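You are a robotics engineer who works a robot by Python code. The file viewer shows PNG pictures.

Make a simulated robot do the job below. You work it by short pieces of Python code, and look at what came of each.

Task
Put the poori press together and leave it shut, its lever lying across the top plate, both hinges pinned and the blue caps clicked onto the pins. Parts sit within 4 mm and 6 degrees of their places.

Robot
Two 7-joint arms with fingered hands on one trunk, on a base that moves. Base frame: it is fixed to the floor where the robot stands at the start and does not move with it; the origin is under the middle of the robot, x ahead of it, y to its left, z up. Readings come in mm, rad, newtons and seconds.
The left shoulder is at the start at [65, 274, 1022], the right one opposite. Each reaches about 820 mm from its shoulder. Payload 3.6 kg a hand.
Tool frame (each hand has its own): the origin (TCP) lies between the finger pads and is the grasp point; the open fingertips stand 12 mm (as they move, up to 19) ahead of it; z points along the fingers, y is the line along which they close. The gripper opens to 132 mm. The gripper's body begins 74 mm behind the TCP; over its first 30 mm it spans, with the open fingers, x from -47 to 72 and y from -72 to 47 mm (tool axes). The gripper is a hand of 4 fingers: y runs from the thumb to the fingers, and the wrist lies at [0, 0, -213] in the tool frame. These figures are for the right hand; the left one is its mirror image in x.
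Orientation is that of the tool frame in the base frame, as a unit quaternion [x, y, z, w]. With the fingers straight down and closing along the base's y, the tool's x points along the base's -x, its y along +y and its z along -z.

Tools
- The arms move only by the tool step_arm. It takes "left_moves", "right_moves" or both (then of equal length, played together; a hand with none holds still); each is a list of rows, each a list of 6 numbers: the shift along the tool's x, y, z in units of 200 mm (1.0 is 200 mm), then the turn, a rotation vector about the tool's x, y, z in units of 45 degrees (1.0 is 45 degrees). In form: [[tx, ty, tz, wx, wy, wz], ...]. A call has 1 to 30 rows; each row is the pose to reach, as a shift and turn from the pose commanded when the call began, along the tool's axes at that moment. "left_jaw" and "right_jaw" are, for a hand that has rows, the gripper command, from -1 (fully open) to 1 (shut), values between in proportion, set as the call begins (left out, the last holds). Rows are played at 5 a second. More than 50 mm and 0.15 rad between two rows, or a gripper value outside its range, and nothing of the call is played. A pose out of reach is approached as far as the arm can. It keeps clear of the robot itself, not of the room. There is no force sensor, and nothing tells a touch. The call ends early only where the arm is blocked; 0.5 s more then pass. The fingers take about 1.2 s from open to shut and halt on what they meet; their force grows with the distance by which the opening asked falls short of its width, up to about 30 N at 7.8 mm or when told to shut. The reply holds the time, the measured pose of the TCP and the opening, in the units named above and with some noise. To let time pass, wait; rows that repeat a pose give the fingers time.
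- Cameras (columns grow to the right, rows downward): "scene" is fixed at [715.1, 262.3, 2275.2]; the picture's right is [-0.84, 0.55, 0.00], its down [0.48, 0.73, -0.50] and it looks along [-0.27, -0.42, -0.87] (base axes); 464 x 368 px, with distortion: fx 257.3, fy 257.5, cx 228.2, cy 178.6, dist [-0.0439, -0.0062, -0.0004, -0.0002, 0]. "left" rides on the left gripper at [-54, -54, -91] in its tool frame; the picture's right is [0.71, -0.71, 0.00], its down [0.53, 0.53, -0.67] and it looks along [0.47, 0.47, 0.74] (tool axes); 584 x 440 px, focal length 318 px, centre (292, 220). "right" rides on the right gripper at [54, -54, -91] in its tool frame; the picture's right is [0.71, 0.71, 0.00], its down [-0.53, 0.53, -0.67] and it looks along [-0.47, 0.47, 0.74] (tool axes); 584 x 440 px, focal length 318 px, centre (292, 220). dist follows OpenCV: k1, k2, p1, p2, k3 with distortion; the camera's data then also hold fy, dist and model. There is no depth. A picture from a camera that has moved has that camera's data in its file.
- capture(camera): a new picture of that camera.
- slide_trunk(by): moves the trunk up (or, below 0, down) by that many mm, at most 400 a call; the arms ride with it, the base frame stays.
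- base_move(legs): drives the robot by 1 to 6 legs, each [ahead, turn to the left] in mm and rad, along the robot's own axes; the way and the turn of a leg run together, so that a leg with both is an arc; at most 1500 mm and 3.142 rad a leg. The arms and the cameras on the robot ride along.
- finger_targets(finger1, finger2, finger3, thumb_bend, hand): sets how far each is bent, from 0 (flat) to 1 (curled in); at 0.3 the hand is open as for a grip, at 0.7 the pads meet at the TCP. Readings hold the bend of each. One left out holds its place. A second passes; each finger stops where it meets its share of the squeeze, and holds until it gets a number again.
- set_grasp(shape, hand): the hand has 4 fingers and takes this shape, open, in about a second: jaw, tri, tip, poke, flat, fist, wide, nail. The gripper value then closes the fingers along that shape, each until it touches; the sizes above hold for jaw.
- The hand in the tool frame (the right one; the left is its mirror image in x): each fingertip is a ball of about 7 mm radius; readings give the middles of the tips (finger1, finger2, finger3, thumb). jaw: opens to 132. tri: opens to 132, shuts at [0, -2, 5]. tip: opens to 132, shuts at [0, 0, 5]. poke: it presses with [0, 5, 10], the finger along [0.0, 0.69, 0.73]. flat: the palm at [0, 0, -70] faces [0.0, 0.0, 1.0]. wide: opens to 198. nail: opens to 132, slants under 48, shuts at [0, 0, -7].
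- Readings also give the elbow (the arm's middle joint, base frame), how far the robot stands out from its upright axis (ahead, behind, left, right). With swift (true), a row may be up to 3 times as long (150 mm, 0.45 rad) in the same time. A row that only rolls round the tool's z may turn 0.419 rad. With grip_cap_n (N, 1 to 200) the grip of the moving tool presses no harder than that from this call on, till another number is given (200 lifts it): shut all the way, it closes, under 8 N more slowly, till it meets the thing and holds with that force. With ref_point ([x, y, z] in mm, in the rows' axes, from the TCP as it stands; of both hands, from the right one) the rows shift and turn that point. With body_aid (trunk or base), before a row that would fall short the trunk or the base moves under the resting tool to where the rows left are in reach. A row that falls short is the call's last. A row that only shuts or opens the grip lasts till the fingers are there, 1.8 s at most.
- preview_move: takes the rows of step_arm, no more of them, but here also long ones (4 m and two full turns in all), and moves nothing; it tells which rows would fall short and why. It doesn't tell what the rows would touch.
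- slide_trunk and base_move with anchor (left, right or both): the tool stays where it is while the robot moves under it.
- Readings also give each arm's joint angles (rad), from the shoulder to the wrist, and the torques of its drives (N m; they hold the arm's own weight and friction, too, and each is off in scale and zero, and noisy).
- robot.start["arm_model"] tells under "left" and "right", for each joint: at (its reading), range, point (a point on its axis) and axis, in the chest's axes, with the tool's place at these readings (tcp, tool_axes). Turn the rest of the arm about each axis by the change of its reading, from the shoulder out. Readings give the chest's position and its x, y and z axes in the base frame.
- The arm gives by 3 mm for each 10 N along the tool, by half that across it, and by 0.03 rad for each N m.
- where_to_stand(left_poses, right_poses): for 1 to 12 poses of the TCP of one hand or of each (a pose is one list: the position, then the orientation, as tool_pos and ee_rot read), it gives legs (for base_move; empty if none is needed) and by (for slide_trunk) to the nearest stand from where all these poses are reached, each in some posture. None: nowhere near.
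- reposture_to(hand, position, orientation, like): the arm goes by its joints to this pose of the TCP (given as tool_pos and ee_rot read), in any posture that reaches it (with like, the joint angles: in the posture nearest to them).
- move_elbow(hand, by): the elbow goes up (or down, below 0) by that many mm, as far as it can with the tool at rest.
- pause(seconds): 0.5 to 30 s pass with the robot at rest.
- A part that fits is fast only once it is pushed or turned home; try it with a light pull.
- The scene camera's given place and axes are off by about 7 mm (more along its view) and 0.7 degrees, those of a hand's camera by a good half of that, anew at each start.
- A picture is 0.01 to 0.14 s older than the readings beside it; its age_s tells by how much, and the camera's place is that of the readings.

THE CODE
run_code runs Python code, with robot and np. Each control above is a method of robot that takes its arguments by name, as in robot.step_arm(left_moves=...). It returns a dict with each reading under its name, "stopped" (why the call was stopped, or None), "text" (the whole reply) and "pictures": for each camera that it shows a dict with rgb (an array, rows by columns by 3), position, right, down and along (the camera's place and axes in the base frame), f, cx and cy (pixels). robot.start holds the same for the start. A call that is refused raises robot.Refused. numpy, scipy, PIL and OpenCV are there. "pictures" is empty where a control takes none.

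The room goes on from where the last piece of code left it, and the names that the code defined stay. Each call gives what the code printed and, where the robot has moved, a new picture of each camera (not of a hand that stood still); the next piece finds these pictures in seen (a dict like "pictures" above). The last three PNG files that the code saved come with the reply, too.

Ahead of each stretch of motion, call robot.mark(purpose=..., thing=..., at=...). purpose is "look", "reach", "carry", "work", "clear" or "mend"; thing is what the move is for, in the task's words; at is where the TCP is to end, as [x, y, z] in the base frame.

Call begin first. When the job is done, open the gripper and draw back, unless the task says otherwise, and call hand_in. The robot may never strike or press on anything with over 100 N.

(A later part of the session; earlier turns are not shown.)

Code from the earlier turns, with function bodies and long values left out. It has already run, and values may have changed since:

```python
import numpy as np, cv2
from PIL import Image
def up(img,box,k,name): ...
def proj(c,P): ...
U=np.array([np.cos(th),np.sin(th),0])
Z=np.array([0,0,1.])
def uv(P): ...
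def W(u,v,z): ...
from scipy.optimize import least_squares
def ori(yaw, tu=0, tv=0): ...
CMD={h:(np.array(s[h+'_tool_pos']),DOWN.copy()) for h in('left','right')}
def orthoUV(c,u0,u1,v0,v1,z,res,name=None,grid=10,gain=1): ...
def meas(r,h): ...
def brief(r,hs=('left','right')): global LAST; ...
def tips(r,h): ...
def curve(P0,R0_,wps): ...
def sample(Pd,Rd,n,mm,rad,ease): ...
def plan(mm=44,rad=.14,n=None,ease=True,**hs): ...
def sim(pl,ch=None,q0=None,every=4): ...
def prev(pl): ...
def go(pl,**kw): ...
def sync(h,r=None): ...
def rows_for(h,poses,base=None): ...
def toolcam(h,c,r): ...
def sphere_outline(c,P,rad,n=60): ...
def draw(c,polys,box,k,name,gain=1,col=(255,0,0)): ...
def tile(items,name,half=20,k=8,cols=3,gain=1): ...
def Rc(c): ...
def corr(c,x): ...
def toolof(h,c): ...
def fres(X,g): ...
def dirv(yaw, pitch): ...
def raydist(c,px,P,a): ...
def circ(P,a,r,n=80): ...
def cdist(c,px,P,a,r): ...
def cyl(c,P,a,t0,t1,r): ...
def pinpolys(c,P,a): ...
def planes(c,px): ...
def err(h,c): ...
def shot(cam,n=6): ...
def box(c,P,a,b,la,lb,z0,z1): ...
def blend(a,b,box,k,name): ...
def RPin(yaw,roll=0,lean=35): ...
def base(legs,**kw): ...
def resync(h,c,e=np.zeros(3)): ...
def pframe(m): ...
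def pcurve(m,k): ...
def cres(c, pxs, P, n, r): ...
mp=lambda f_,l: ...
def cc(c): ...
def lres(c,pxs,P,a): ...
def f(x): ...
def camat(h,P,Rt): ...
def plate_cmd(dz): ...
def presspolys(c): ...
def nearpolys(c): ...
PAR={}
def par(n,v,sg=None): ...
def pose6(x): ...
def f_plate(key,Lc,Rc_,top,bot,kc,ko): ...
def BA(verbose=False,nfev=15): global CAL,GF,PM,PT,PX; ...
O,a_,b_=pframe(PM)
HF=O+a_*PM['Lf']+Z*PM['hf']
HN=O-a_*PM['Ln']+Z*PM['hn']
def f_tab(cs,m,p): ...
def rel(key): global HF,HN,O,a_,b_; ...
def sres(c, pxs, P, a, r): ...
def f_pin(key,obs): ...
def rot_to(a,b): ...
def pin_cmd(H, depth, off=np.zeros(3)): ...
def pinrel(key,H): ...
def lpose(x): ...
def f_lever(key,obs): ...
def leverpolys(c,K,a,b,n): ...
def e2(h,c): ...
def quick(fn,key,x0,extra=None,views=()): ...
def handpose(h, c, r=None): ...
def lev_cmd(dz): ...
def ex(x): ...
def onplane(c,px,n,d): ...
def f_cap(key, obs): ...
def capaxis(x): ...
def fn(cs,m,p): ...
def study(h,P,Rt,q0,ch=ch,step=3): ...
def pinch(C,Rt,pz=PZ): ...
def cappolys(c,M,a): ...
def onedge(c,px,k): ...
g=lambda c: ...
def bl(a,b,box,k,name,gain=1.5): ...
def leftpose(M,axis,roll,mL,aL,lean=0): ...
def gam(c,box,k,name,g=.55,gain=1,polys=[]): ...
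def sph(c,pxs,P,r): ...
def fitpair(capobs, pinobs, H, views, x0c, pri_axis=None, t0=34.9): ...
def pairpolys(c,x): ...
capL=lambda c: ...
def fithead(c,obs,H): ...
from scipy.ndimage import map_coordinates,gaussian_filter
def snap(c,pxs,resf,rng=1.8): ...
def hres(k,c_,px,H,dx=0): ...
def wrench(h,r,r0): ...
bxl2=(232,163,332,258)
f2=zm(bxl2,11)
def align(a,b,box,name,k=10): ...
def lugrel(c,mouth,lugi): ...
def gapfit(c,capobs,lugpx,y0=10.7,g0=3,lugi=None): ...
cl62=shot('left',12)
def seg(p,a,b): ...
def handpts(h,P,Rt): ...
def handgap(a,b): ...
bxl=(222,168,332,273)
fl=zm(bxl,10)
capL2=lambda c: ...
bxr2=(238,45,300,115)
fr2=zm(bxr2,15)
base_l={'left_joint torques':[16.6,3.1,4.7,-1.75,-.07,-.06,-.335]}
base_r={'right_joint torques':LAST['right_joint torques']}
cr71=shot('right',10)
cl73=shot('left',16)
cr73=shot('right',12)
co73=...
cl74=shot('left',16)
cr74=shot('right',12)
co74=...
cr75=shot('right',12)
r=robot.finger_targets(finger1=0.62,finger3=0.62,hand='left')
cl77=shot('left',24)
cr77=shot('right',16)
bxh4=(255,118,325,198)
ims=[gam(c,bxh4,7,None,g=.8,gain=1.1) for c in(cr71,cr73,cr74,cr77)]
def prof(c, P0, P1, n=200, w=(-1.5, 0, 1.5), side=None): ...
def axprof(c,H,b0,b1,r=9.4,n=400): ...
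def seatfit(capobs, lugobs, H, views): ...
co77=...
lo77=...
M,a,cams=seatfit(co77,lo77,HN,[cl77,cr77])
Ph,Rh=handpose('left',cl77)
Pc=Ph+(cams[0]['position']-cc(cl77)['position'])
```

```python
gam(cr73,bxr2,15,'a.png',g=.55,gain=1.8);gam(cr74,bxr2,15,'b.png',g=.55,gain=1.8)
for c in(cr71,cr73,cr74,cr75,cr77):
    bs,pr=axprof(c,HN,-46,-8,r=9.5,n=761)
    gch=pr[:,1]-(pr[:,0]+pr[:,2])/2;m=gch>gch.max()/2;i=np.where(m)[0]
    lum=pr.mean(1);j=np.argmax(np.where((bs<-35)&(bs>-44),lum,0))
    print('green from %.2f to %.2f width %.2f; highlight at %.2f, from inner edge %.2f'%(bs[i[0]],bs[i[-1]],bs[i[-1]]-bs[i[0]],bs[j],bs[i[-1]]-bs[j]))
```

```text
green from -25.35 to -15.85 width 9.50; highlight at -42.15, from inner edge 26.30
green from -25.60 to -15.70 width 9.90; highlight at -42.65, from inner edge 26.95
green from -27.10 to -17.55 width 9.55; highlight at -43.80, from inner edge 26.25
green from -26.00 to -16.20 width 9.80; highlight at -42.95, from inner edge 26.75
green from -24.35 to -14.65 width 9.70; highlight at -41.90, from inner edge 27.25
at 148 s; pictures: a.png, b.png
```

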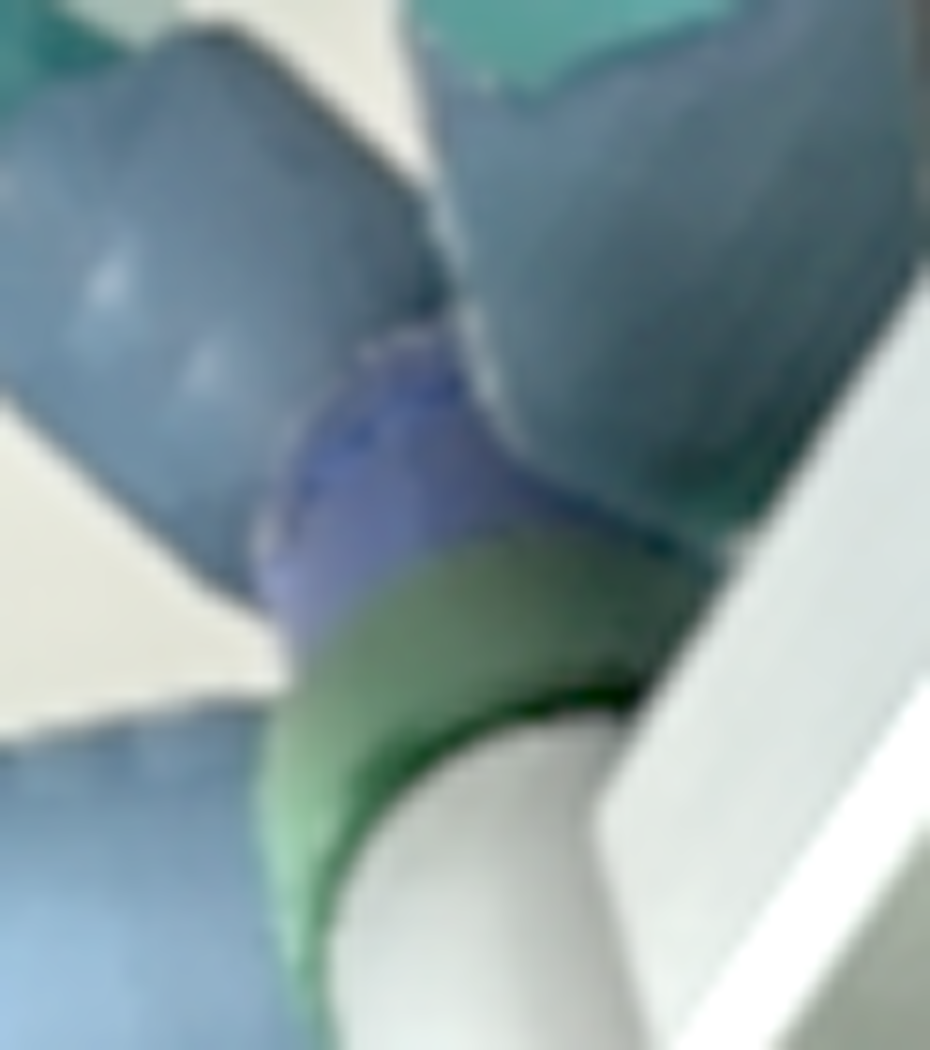

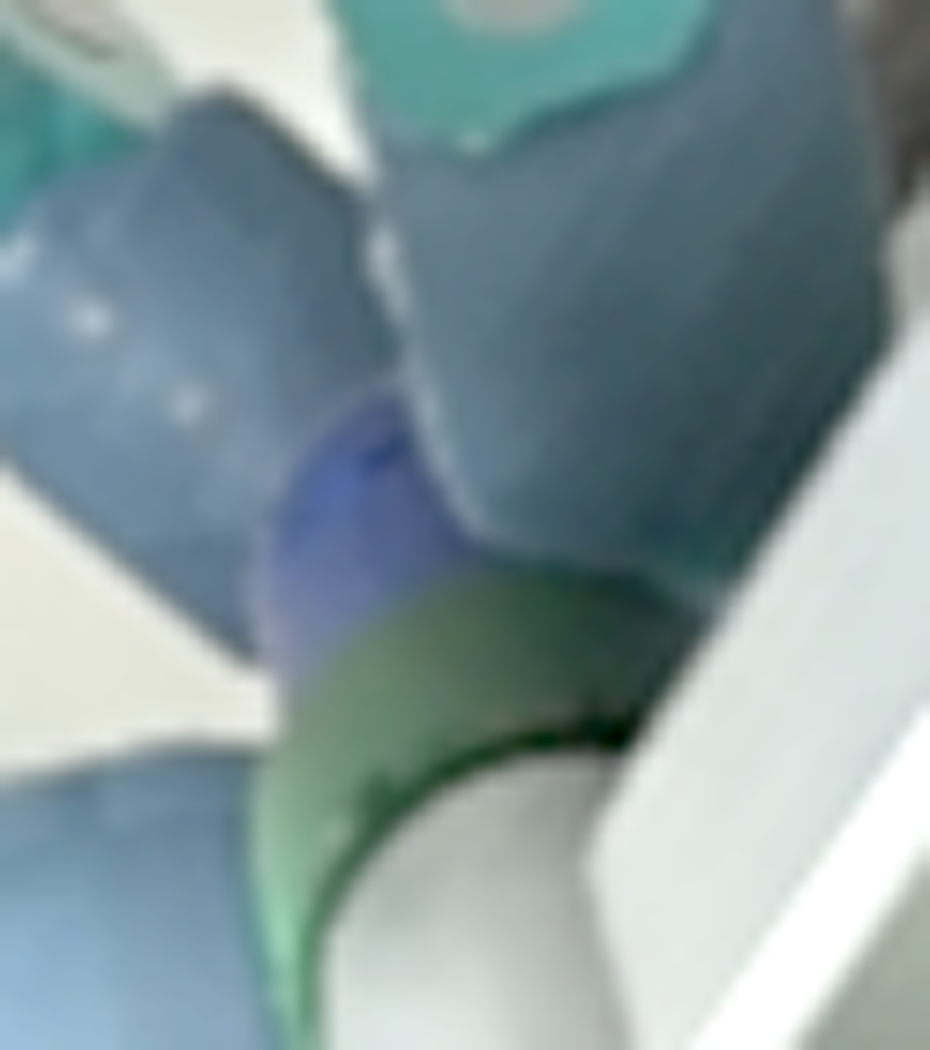

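```python
c73=co73+[(cr73,'seam',mp(fr2,[(305,505),(360,435),(440,395)])),(cr73,'cham',mp(fr2,[(250,550),(290,430),(370,348),(430,325)])),(cr73,'sil',mp(fr2,[(275,630)]))]
l73=[(cl73,'lugo',mp(fl,[(715,640),(660,660),(600,640),(530,575),(470,495),(438,435)])),(cl73,'lugi',mp(fl,[(253,535),(290,620),(350,698),(410,742),(480,758)])),(cl73,'lsil',mp(fl,[(550,742),(640,688)])),
 (cr73,'lugo',mp(fr2,[(263,750),(315,650),(405,565),(525,523),(635,538)])),(cr73,'lsil',mp(fr2,[(263,880),(280,970)]))]
seatfit(c73,l73,HN,[cl73,cr73])
c74=co74+[(cr74,'seam',mp(fr2,[(290,545),(335,485),(385,450)])),(cr74,'cham',mp(fr2,[(245,590),(280,480),(350,408),(395,385)])),(cr74,'sil',mp(fr2,[(265,670)]))]
l74=[(cl74,'lugo',mp(fl,[(758,600),(705,620),(645,598),(575,535),(525,468),(495,425)])),(cl74,'lugi',mp(fl,[(300,490),(335,575),(395,655),(455,700),(525,717)])),(cl74,'lsil',mp(fl,[(595,700),(685,645)])),
 (cr74,'lugo',mp(fr2,[(255,790),(305,690),(395,605),(515,565),(625,578)])),(cr74,'lsil',mp(fr2,[(255,920),(272,1010)]))]
seatfit(c74,l74,HN,[cl74,cr74])
print('first cap, released')
c62=[(cl62,'mouth',mp(f2,[(325,500),(350,600),(420,710),(500,782),(575,805)])),(cl62,'seam',mp(f2,[(520,340),(545,440),(600,535),(670,612),(750,660)])),(cl62,'sil',mp(f2,[(420,395),(550,258),(600,220),(680,752),(780,683),(880,615)])),
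 (cl62,'top',mp(f2,[(688,250),(715,345),(785,445),(855,512),(915,535),(948,470),(870,305),(760,215)]))]
l62=[(cl62,'lugo',mp(f2,[(605,838),(550,862),(470,840),(390,765),(315,660),(282,560)])),(cl62,'lugi',mp(f2,[(108,660),(135,780),(210,890),(290,955),(380,978)])),(cl62,'lsil',mp(f2,[(170,540),(250,480),(470,940),(560,882)]))]
M,a,cams=seatfit(c62,l62,HF,[cl62])
gam(cams[0],bxl2,11,'a.png',gain=1.7,polys=cappolys(cams[0],M,a)+[(p,(255,255,0)) for p in cyl(cams[0],HF,b_,PM['wi'],PM['wo'],PM['rl'])]);
```

```text
a, gap, z, yaw, pitch [0.25, 2.04, -0.37, 1.03, -2.66] sd [0.36, 0.28, 0.42, 1.61, 1.99] cost 12.2
[ 0.8  1.5  1.2 -0.1 -0.5 -0.6 -0.7 -0.9 -0.1  0.  -0.2 -1.  -1.1 -0.6 -0.6  1.   0.6  1.   0.8 -0.7]
[ 0.6  0.6  0.6 -0.6 -0.7 -0.3  0.5  0.5  0.5  0.  -1.6 -0.2  0.2 -0.2 -1.4 -0.6  0.6  1.2  1.2  1.2]
a, gap, z, yaw, pitch [-0.18, 2.17, -0.41, 0.49, -2.99] sd [0.36, 0.26, 0.42, 1.55, 1.93] cost 9.0
[ 1.4  1.   0.5 -0.2 -0.6 -0.3 -0.4 -0.6 -0.3  0.   0.1 -0.1 -0.6 -0.1  0.1  0.4  0.3  0.4  0.4 -0.9]
[ 0.9  0.8  0.7 -0.1 -0.4  0.3 -0.2  0.1  0.2 -0.3 -1.8 -0.2  0.2 -0.1 -1.3 -0.8  0.2  0.9  1.4  1.3]
first cap, released
a, gap, z, yaw, pitch [-0.89, 2.84, 0.16, -0.0, 0.26] sd [0.86, 0.71, 0.73, 1.17, 1.04] cost 16.3
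[ 0.3  0.9  1.2  1.4  0.3 -1.  -0.6 -0.3 -0.3 -0.8 -3.4  0.2  0.1 -0.8 -1.  -1.1  0.3  0.2 -0.1  0.4  1.   0.7  0.8  0.2]
[-0.3  0.8  1.6  0.6  0.7  0.2 -1.  -0.9 -0.9 -0.6 -0.4  1.9  1.6  1.   1.3]
at 148 s; pictures: a.png
```

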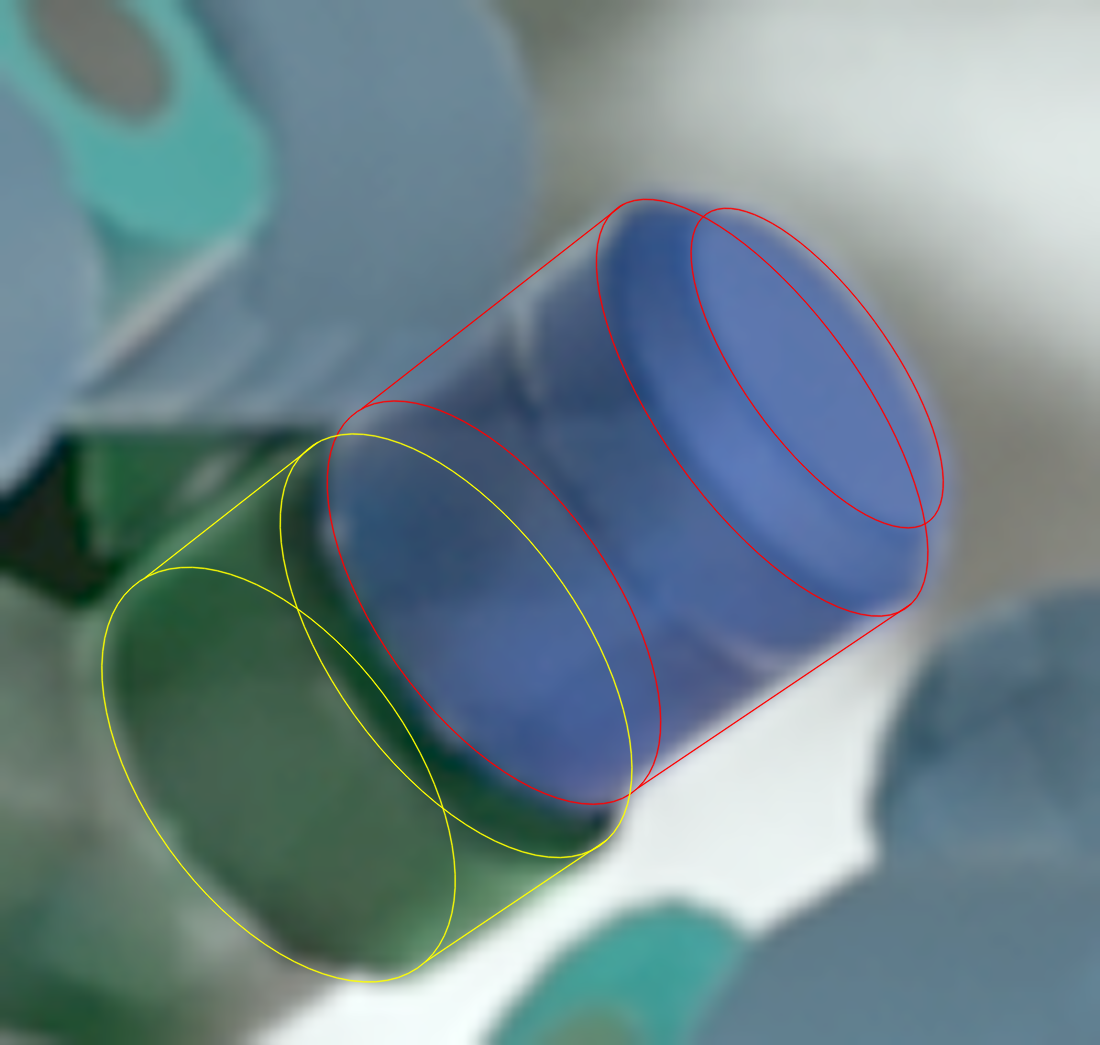

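```python
P,Rt=CMD['left']
r=go(plan(left=[(P+b_*6.3-Z*.3,Rt)],n=2))
cl78=shot('left',16);err('left',cl78);tips(r,'left')
gam(cl78,bxl,10,'b.png',g=.7,gain=1.5);
```

```text
left uv [608.2 439.6 851.1] w 5.1 q [ 1.78  0.72 -1.53  0.98 -1.25  1.58  1.82] elbow [ 337.3  479.6 1071.7] tq [16.37, 2.56, 5.09, -1.07, 0.19, -0.26, -0.28]
left err uv [-3.4 -1.2  4.6] rot [0.17, -0.04, 0.3]
left cam-derived [607.3 440.3 848.9] err [-4.3 -0.4  2.4] rot [0.21, -0.03, 0.35]
left [0.63, 1.0, 0.62, 0.68] [[-17.4, 0.0, 6.8], [-0.5, -17.2, -38.8], [16.5, 0.4, 7.8], [-0.2, -10.4, 4.5]]
at 149 s; pictures: scene, left, b.png
```

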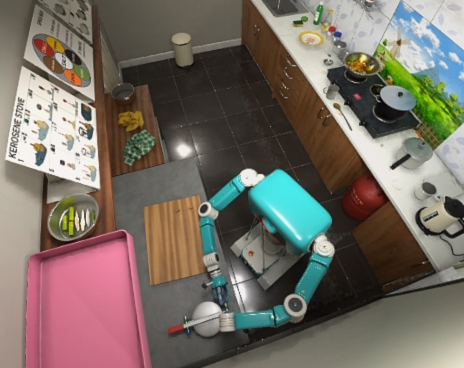

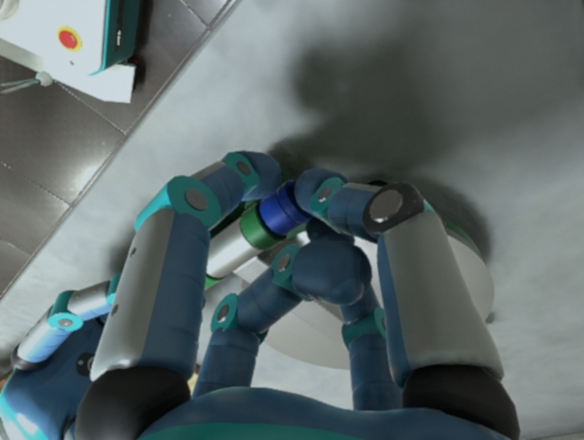

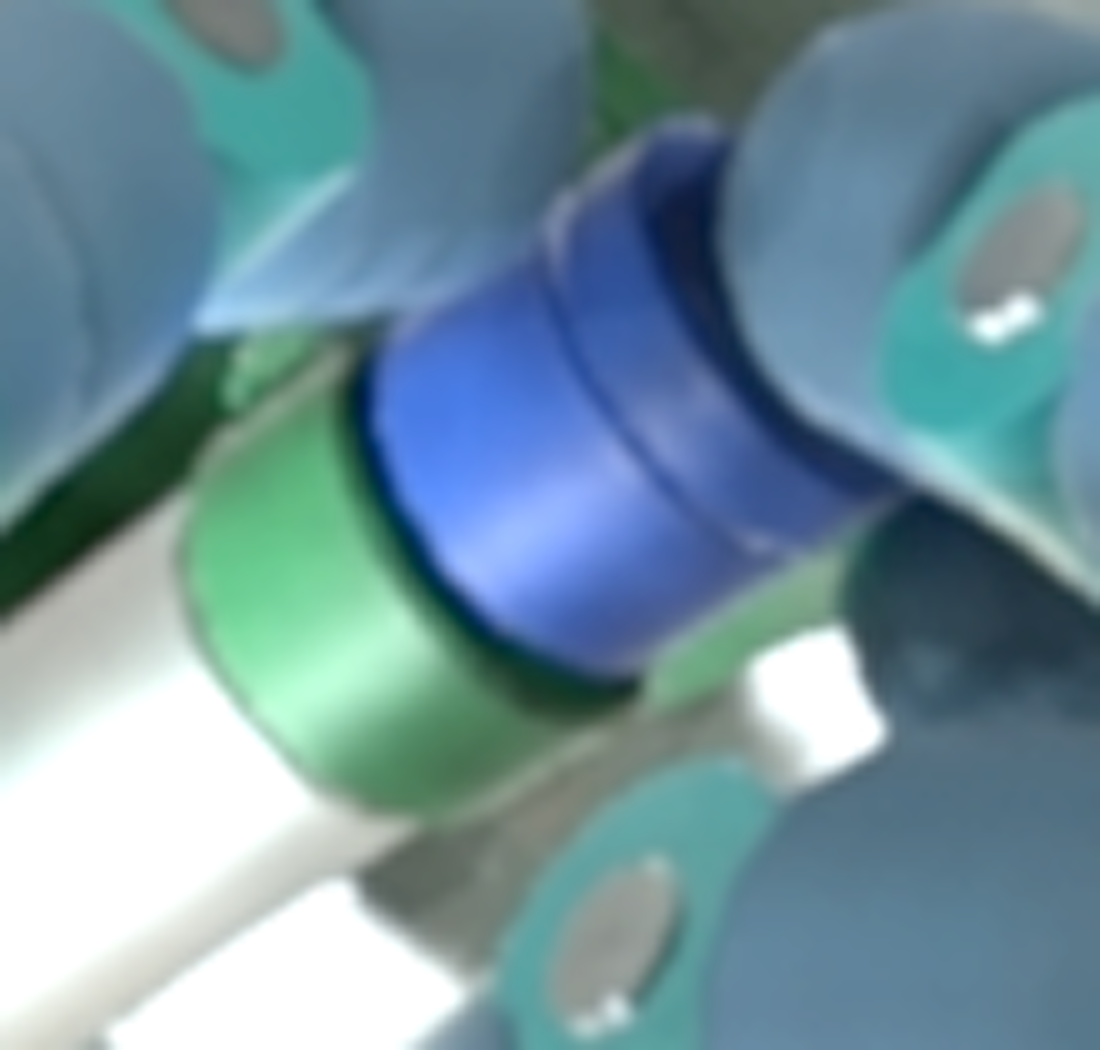

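```python
co78=[(cl78,'mouth',mp(fl,[(372,410),(398,505),(455,595),(525,657),(595,678)])),(cl78,'seam',mp(fl,[(552,260),(572,355),(628,442),(692,510),(760,549)])),
 (cl78,'sil',mp(fl,[(560,200),(630,145),(690,648),(770,597),(880,520)]))]
lo78=[(cl78,'lugo',mp(fl,[(345,400),(360,480),(408,578),(478,660),(550,712),(605,716)])),(cl78,'lugi',mp(fl,[(182,550),(203,648),(258,735),(323,795),(400,823)])),(cl78,'lsil',mp(fl,[(232,440),(300,388),(480,805),(570,750)]))]
def inhand(c,co,lo,H,gz=.3):
    M,a,cams=seatfit(co,lo,H,[c]);Ph,Rh=handpose('left',c);Pc=Ph+(cams[0]['position']-cc(c)['position']);print('cap mouth in left hand',Rh.T@(M-Pc))
inhand(cl78,co78,lo78,HN)
inhand(cl77,[o for o in co77 if o[0] is cl77],[o for o in lo77 if o[0] is cl77],HN)
```

```text
a, gap, z, yaw, pitch [-0.64, 1.6, 0.67, 0.28, -2.91] sd [0.66, 0.95, 1.07, 1.52, 2.1] cost 6.4
[ 0.1  0.9  1.2  0.9 -0.8 -1.2  0.2 -0.  -0.2 -1.1 -0.1 -0.  -0.   0.3 -0. ]
[ 0.1 -0.5 -0.6 -0.5  0.5 -0.3 -0.3  0.5  0.6  0.6 -0.3  0.2  0.4  0.1  0.3]
cap mouth in left hand [-1.1 10.1  6.8]
a, gap, z, yaw, pitch [-0.26, 1.46, 1.12, -0.5, -1.14] sd [0.58, 0.87, 1.05, 1.36, 1.92] cost 6.1
[-0.1  0.8  1.   1.  -0.2 -1.4  0.4  0.1 -0.1 -0.8 -1.6  0.2 -0.  -0.1  0.   0.2  0.6]
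[-0.2 -0.4 -0.2  0.   0.7  0.4 -0.5  0.2  0.4  0.4 -1.1  0.6  0.3 -0.   0.2]
cap mouth in left hand [-0.5  5.1  5.7]
at 149 s; pictures: none, as the robot has not moved
```

```python
P,Rt=CMD['left']
r=go({'left':[(P-Z*1.3,Rt)]})
r=robot.finger_targets(finger1=0.72,finger3=0.72,hand='left');brief(r,['left']);tips(r,'left')
cl79=shot('left',12)
print('force the left arm exerts',wrench('left',r,base_l),'right',wrench('right',r,base_r))
P,Rt=CMD['left']
r=go(plan(left=[(P+b_*4+Z*1.2,Rt)],n=3));tips(r,'left')
cl80=shot('left',16);cr80=shot('right',12);err('left',cl80)
print('force the left arm exerts',wrench('left',r,base_l),'right',wrench('right',r,base_r))
gam(cl79,bxl,10,'a.png',g=.7,gain=1.5);gam(cl80,bxl,10,'b.png',g=.7,gain=1.5);
```

```text
left uv [609.  441.4 848.8] w 5.1 q [ 1.78  0.72 -1.53  0.98 -1.25  1.57  1.82] elbow [ 331.9  477.4 1069.2] tq [15.92, 1.35, 4.94, -1.24, 0.34, -0.3, -0.36]
left err uv [-2.6  0.6  3.6] rot [0.17, -0.04, 0.3]
left uv [609.1 441.2 848.8] w 1.0 q [ 1.78  0.72 -1.53  0.98 -1.25  1.58  1.82] elbow [ 331.9  477.4 1069.2] tq [15.79, 1.58, 4.76, -0.83, 0.45, -0.17, -0.36]
left [0.66, 1.0, 0.65, 0.68] [[-12.0, -0.2, 7.7], [-0.5, -17.2, -38.8], [13.1, -0.5, 7.2], [-0.2, -10.4, 4.5]]
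force the left arm exerts [-0.2 -2.6 -2. ] right [-0.   1.9 -0.5]
left uv [608.6 441.4 850. ] w 0.7 q [ 1.77  0.72 -1.53  0.97 -1.25  1.58  1.81] elbow [ 333.4  481.1 1070.2] tq [15.27, 5.07, 3.67, -2.5, -0.83, 0.24, -0.36]
left err uv [-3.  -3.4  3.6] rot [-0.06, -0.08, 0.2]
left [0.66, 1.0, 0.65, 0.68] [[-12.0, -0.2, 7.7], [-0.5, -17.2, -38.8], [13.1, -0.5, 7.2], [-0.2, -10.4, 4.5]]
left cam-derived [608.7 441.5 847.9] err [-2.9 -3.3  1.5] rot [0.06, 0.02, 0.12]
force the left arm exerts [-0.7  3.8 -1.1] right [-0.6 -1.8  0.7]
at 152 s; pictures: scene, left, a.png, b.png
```

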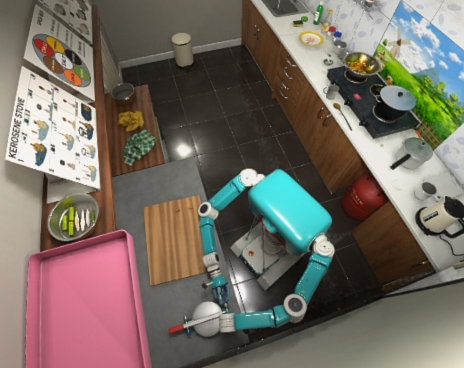

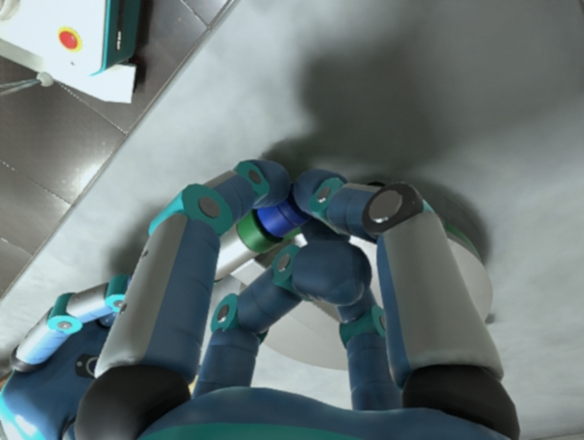

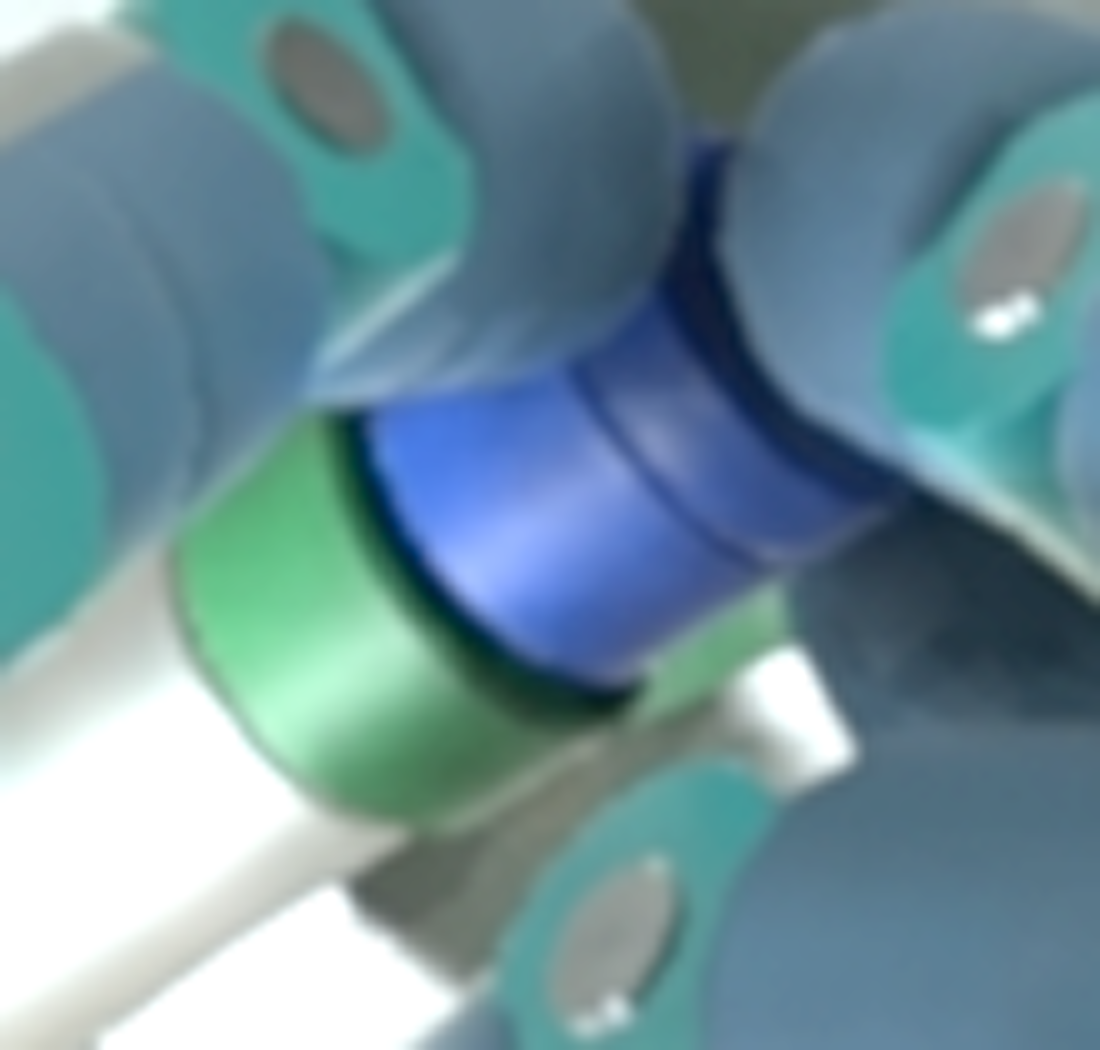

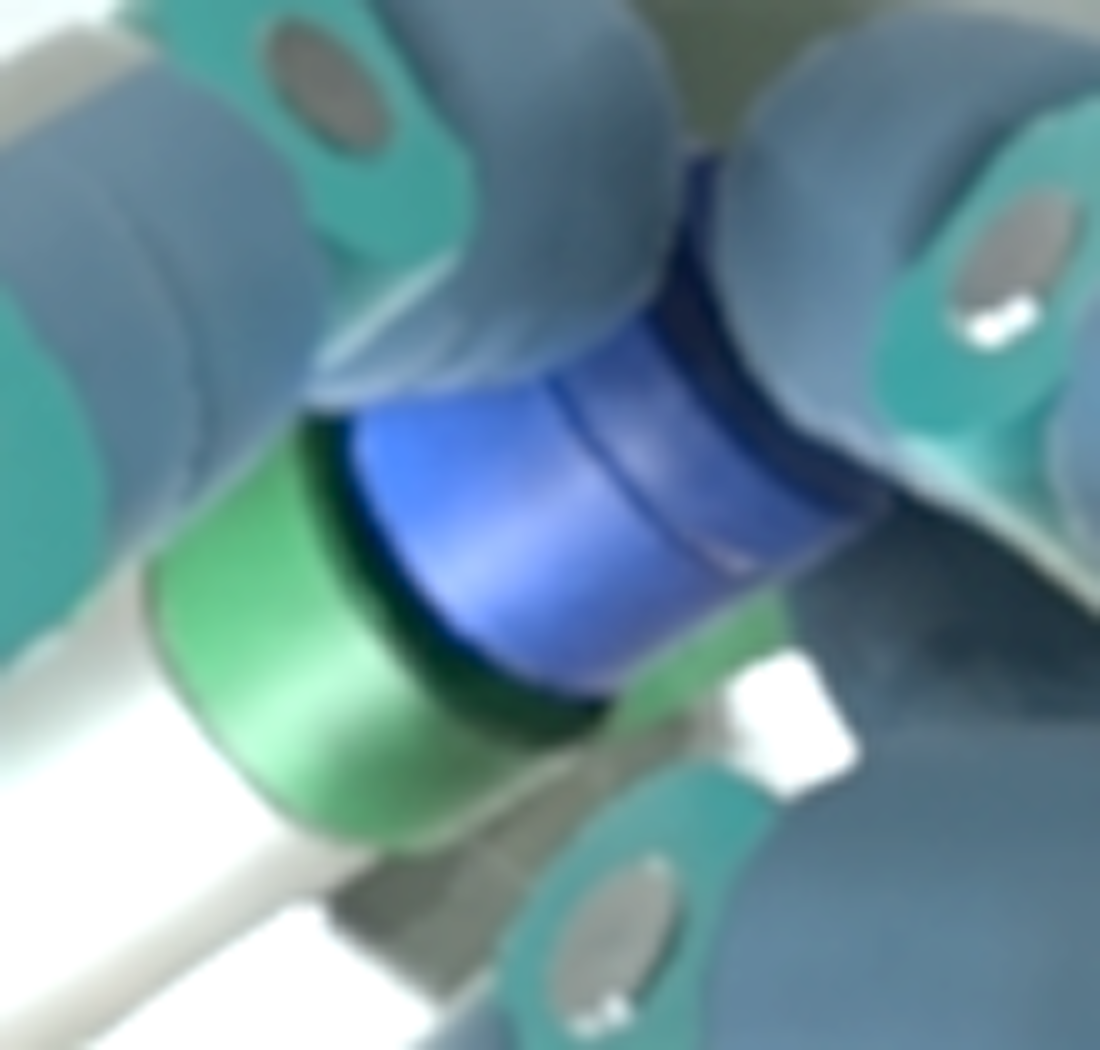

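```python
P,Rt=CMD['left']
robot.mark(purpose='work',thing='second blue cap',at=list(map(float,P+b_*1.5)))
r=go(plan(left=[(P+b_*1.5,Rt)],n=1));tips(r,'left')
cl81=shot('left',16);cr81=shot('right',12);err('left',cl81)
print('force the left arm exerts',wrench('left',r,base_l),'right',wrench('right',r,base_r))
gam(cl81,bxl,10,'b.png',g=.7,gain=1.5);blend(cr80,cr81,(200,0,560,240),3,'a.png')
```

```text
left uv [608.7 441.7 850. ] w 0.6 q [ 1.77  0.72 -1.53  0.97 -1.25  1.58  1.81] elbow [ 333.4  481.1 1070.2] tq [15.37, 5.36, 3.17, -3.25, -1.21, 0.34, -0.37]
left err uv [-2.9 -4.6  3.6] rot [-0.17, -0.1, 0.09]
left [0.66, 1.0, 0.65, 0.68] [[-12.0, -0.2, 7.7], [-0.5, -17.2, -38.8], [13.1, -0.5, 7.2], [-0.3, -9.5, 4.5]]
left cam-derived [608.9 441.9 847.9] err [-2.7 -4.3  1.4] rot [-0.04, 0.03, 0.08]
force the left arm exerts [-0.7  5.5 -1. ] right [-0.3 -0.1 -0.4]
at 153 s; pictures: scene, b.png, a.png
```

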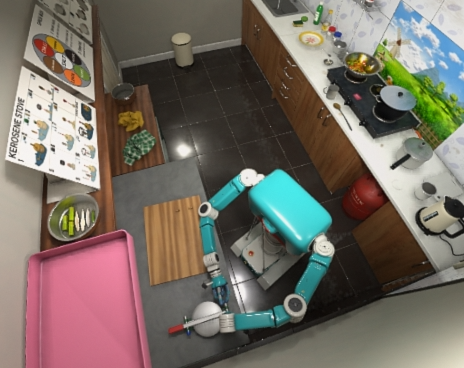

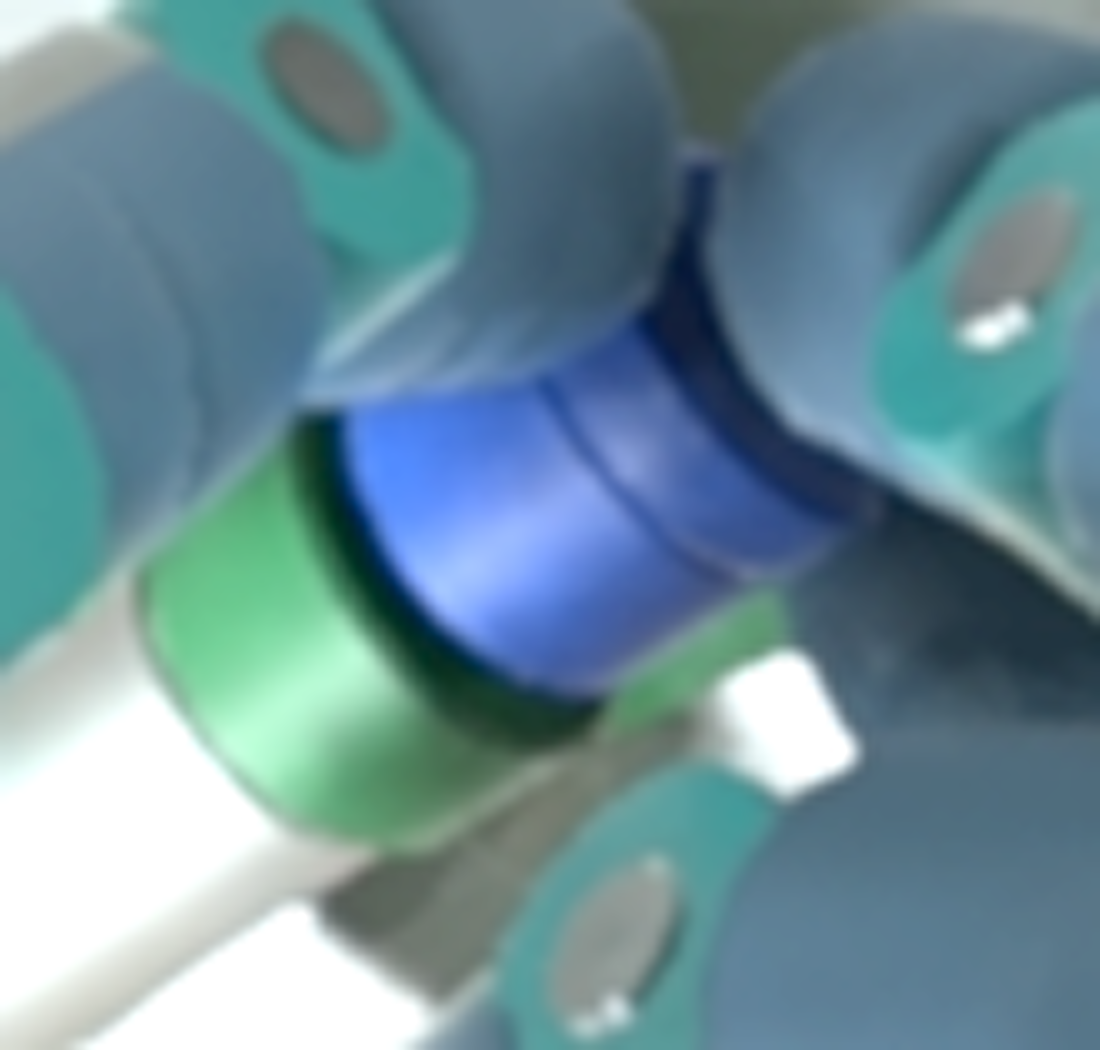

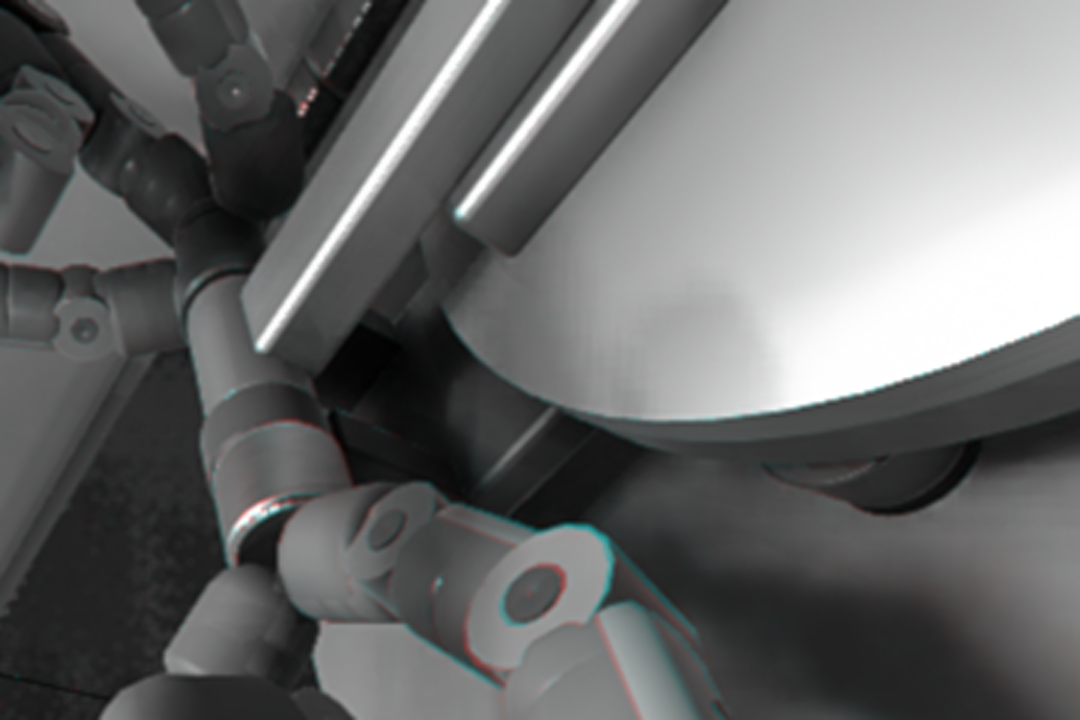

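```python
PE_L=W(592,428,965);PE_R=W(600,205,945)
robot.mark(purpose='clear',thing='poori press',at=list(map(float,PE_L)))
r=robot.finger_targets(finger1=0.59,finger3=0.59,thumb_bend=0.57,hand='left');brief(r);tips(r,'left')
cl82=shot('left',12);gam(cl82,bxl,10,'b.png',g=.7,gain=1.5)
P,Rt=CMD['left'];Pr,Rr=CMD['right']
pl=plan(left=[(P+Z*52-U*2,Rt)],right=[(Pr-b_*18+Z*4,Rr),(Pr-b_*52+Z*32,RPin(180,-9,70))],n=4)
sim(pl,every=2)
r=go(pl)
cl83=shot('left',12);cr83=shot('right',12)
up(cl83['rgb'],(0,0,584,440),2,'l.png');up(cr83['rgb'],(0,0,584,440),2,'r.png');print(r['left_shape'],r['right_shape'])
```

```text
left uv [608.6 445.9 848.6] w 23.7 q [ 1.77  0.73 -1.53  0.97 -1.26  1.58  1.81] elbow [ 332.6  481.3 1070.7] tq [16.84, 3.0, 4.69, -1.72, -0.05, -0.04, -0.33]
right uv [608.9 344.6 842.2] w 75.6 q [ 1.15  0.36 -0.92  1.4  -1.72  0.42 -0.18] elbow [ 563.  -142.4  862.3] tq [13.32, 2.81, 6.02, 2.06, -0.2, -0.46, -0.17]
left [0.59, 1.0, 0.59, 0.56] [[-24.9, 0.4, 4.7], [-0.5, -17.2, -38.8], [25.0, -0.1, 4.3], [0.4, -30.3, 4.9]]
left 1 [ 1.8   0.72 -1.52  0.91 -1.24  1.62  1.77] el [ 336.8  473.1 1079.4] e 0.0 m 0.38
left 3 [ 1.84  0.72 -1.52  0.89 -1.23  1.67  1.76] el [ 336.2  469.5 1091.5] e 0.0 m 0.34
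right 1 [ 1.13  0.45 -0.92  1.51 -1.78  0.47 -0.09] el [ 571.6 -172.1  867.3] e 0.0 m 0.85
right 3 [ 1.18  0.53 -0.91  1.61 -1.82  0.57  0.01] el [ 584.  -189.1  889.4] e 0.0 m 0.90
left uv [606.2 446.3 900.6] w 23.8 q [ 1.85  0.74 -1.51  0.92 -1.23  1.67  1.79] elbow [ 332.8  474.6 1094.2] tq [16.78, 3.21, 4.52, -1.58, -0.05, -0.01, -0.3]
right uv [608.6 294.2 873.3] w 75.6 q [ 1.19  0.54 -0.9   1.62 -1.81  0.57  0.01] elbow [ 580.1 -190.5  890.4] tq [12.83, 3.16, 6.41, 1.18, -0.13, -0.49, -0.21]
left err uv [-3.4 -0.   2.2] rot [0.18, -0.04, 0.41]
right err uv [0.1 0.8 4.3] rot [0.22, -0.06, 0.1]
fingers fingers
at 155 s; pictures: scene, right, left, b.png, l.png, r.png
```

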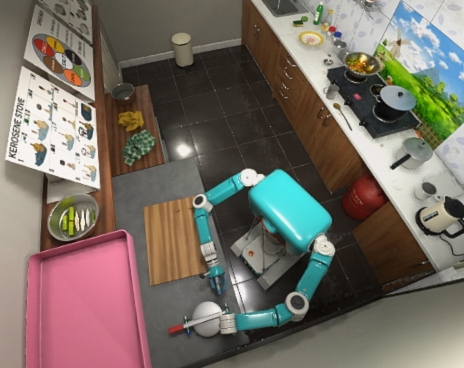

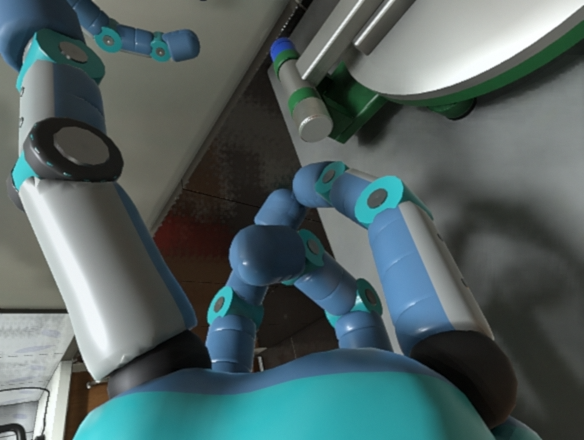

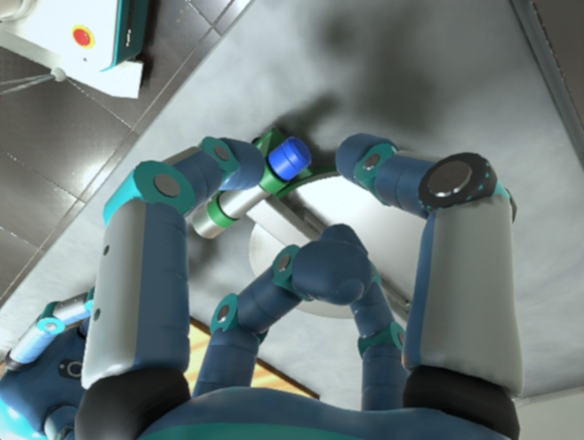

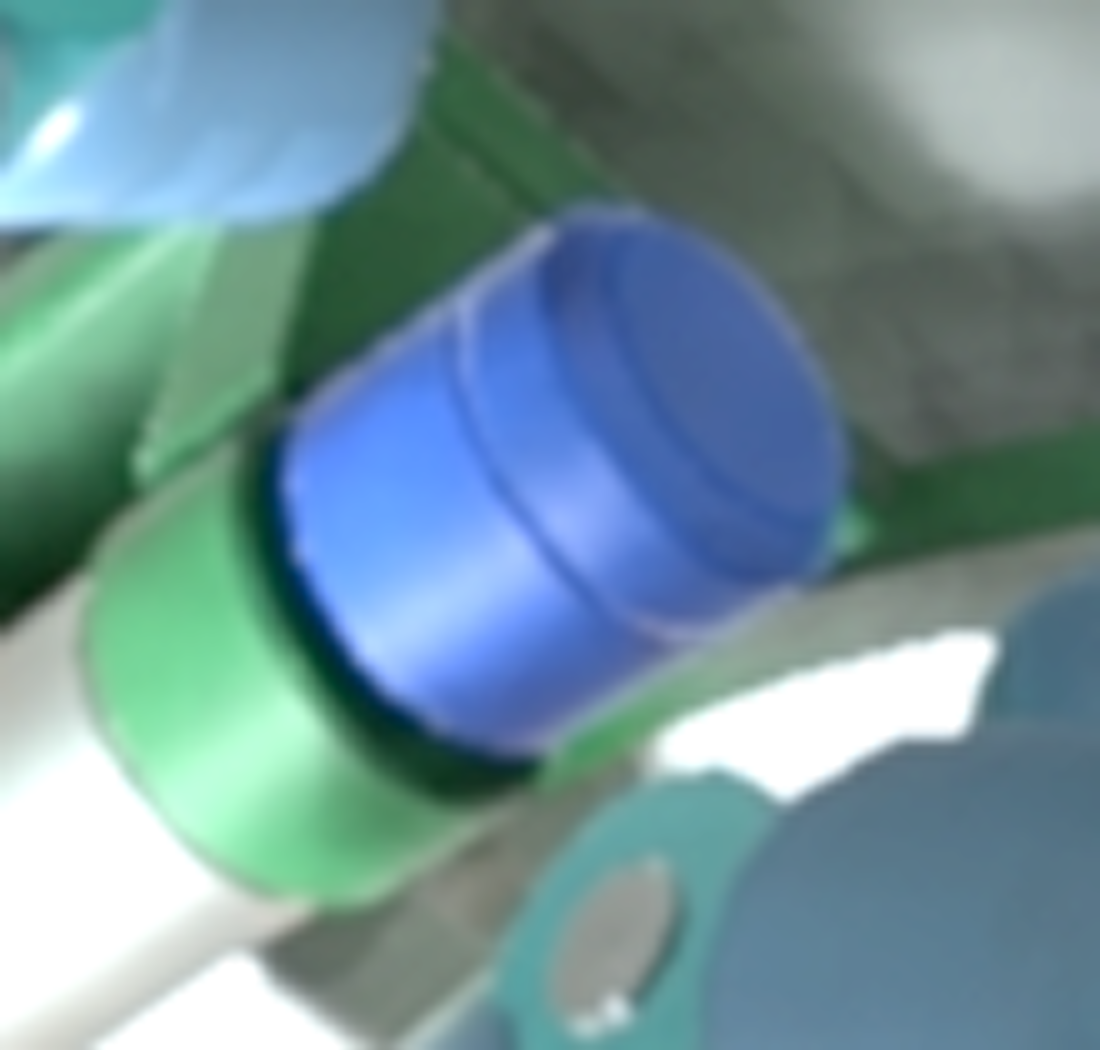

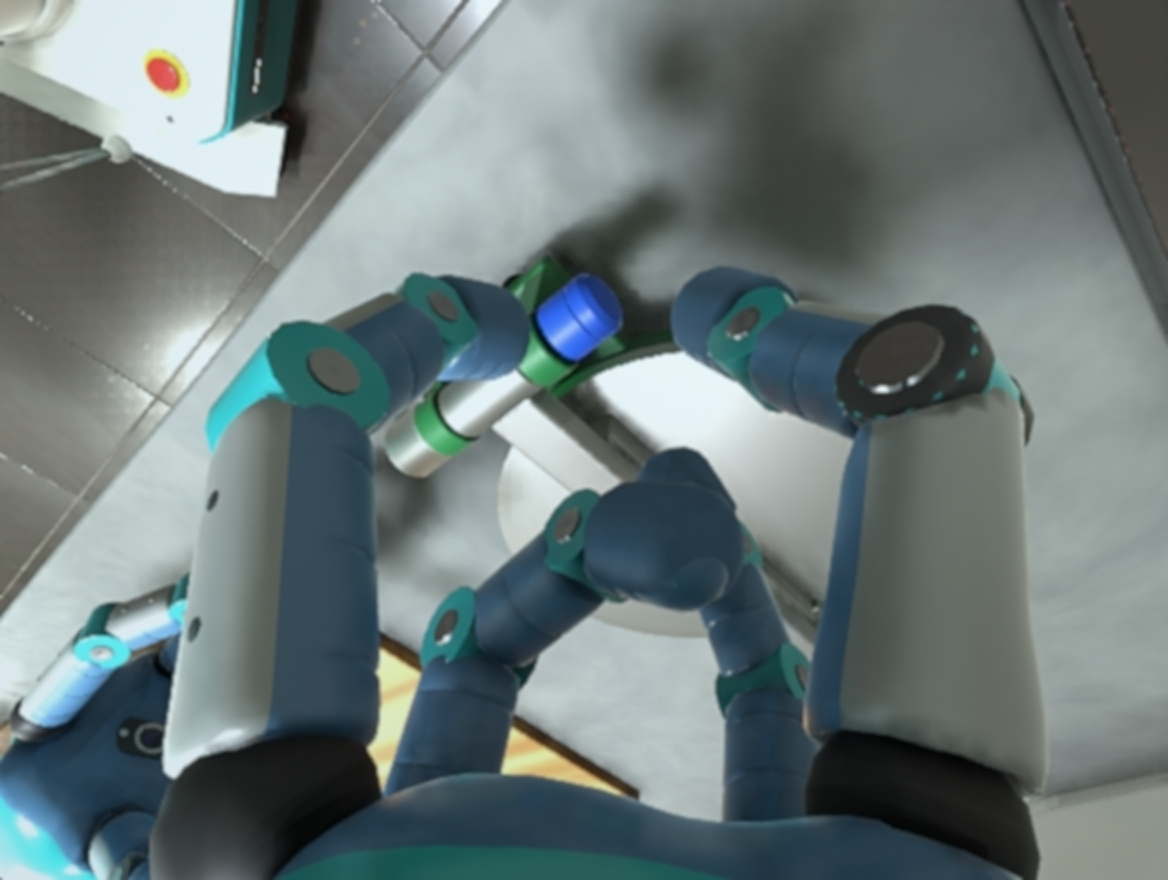

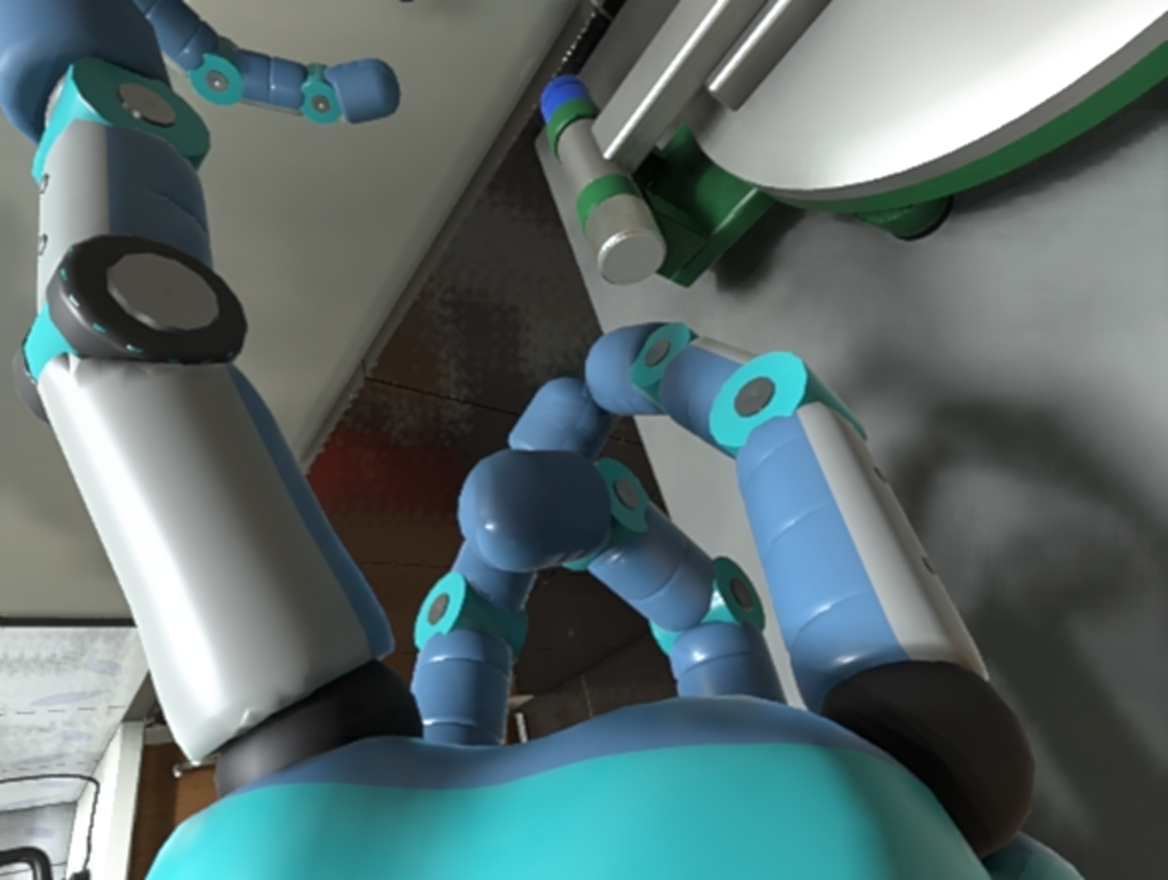

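```python
PE_L=W(585,425,975);PE_R=W(605,200,945)
robot.mark(purpose='clear',thing='poori press',at=list(map(float,PE_L)))
pl=plan(left=[(PE_L,ori(203))],right=[(PE_R,RPin(180,-4,55))],n=8)
sim(pl,every=4)
r=go(pl,left_jaw=-1,right_jaw=-1);tips(r,'left');tips(r,'right')
cl84=shot('left',16);cr84=shot('right',16);cs84=shot('scene',12)
gam(cl84,(0,0,584,440),2,'l.png',g=.85);gam(cr84,(0,0,584,440),2,'r.png',g=.85);up(cs84['rgb'],(90,170,270,368),5,'s.png')
```

```text
left 3 [ 1.91  0.8  -1.51  1.02 -1.21  1.68  2.04] el [ 319.   479.5 1117.5] e 0.0 m 0.33
left 7 [ 1.99  0.84 -1.51  1.11 -1.19  1.7   2.27] el [ 305.4  482.5 1140.2] e 0.0 m 0.31
right 3 [ 1.26  0.69 -0.88  1.77 -1.76  0.76  0.1 ] el [ 600.2 -223.2  934.6] e 0.0 m 0.74
right 7 [ 1.35  0.82 -0.84  1.86 -1.65  0.93  0.12] el [ 606.2 -249.2  976.5] e 0.0 m 0.66
left uv [580.3 423.9 978.9] w 130.9 q [ 1.99  0.85 -1.5   1.14 -1.19  1.71  2.29] elbow [ 301.3  484.6 1142.5] tq [15.25, 1.8, 5.1, -2.18, -0.07, -0.06, -0.34]
right uv [603.2 203.  950.6] w 131.6 q [ 1.36  0.82 -0.83  1.86 -1.64  0.94  0.13] elbow [ 606.7 -245.7  976.9] tq [12.26, 4.88, 6.42, 0.04, -0.4, -0.46, -0.1]
left err uv [-4.7 -1.1  3.9] rot [0.39, 0.26, 0.11]
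right err uv [-1.8  3.   5.6] rot [0.33, 0.19, -0.15]
left [0.05, 0.29, 0.06, 0.31] [[-96.4, 0.3, -8.9], [0.8, 72.6, 5.1], [95.9, 0.0, -9.5], [0.2, -72.4, 5.3]]
right [0.3, 0.3, 0.3, 0.3] [[72.9, 0.0, 5.4], [0.4, 71.7, 5.2], [-72.6, -0.8, 5.5], [0.0, -73.3, 5.3]]
at 158 s; pictures: scene, right, left, l.png, r.png, s.png
```

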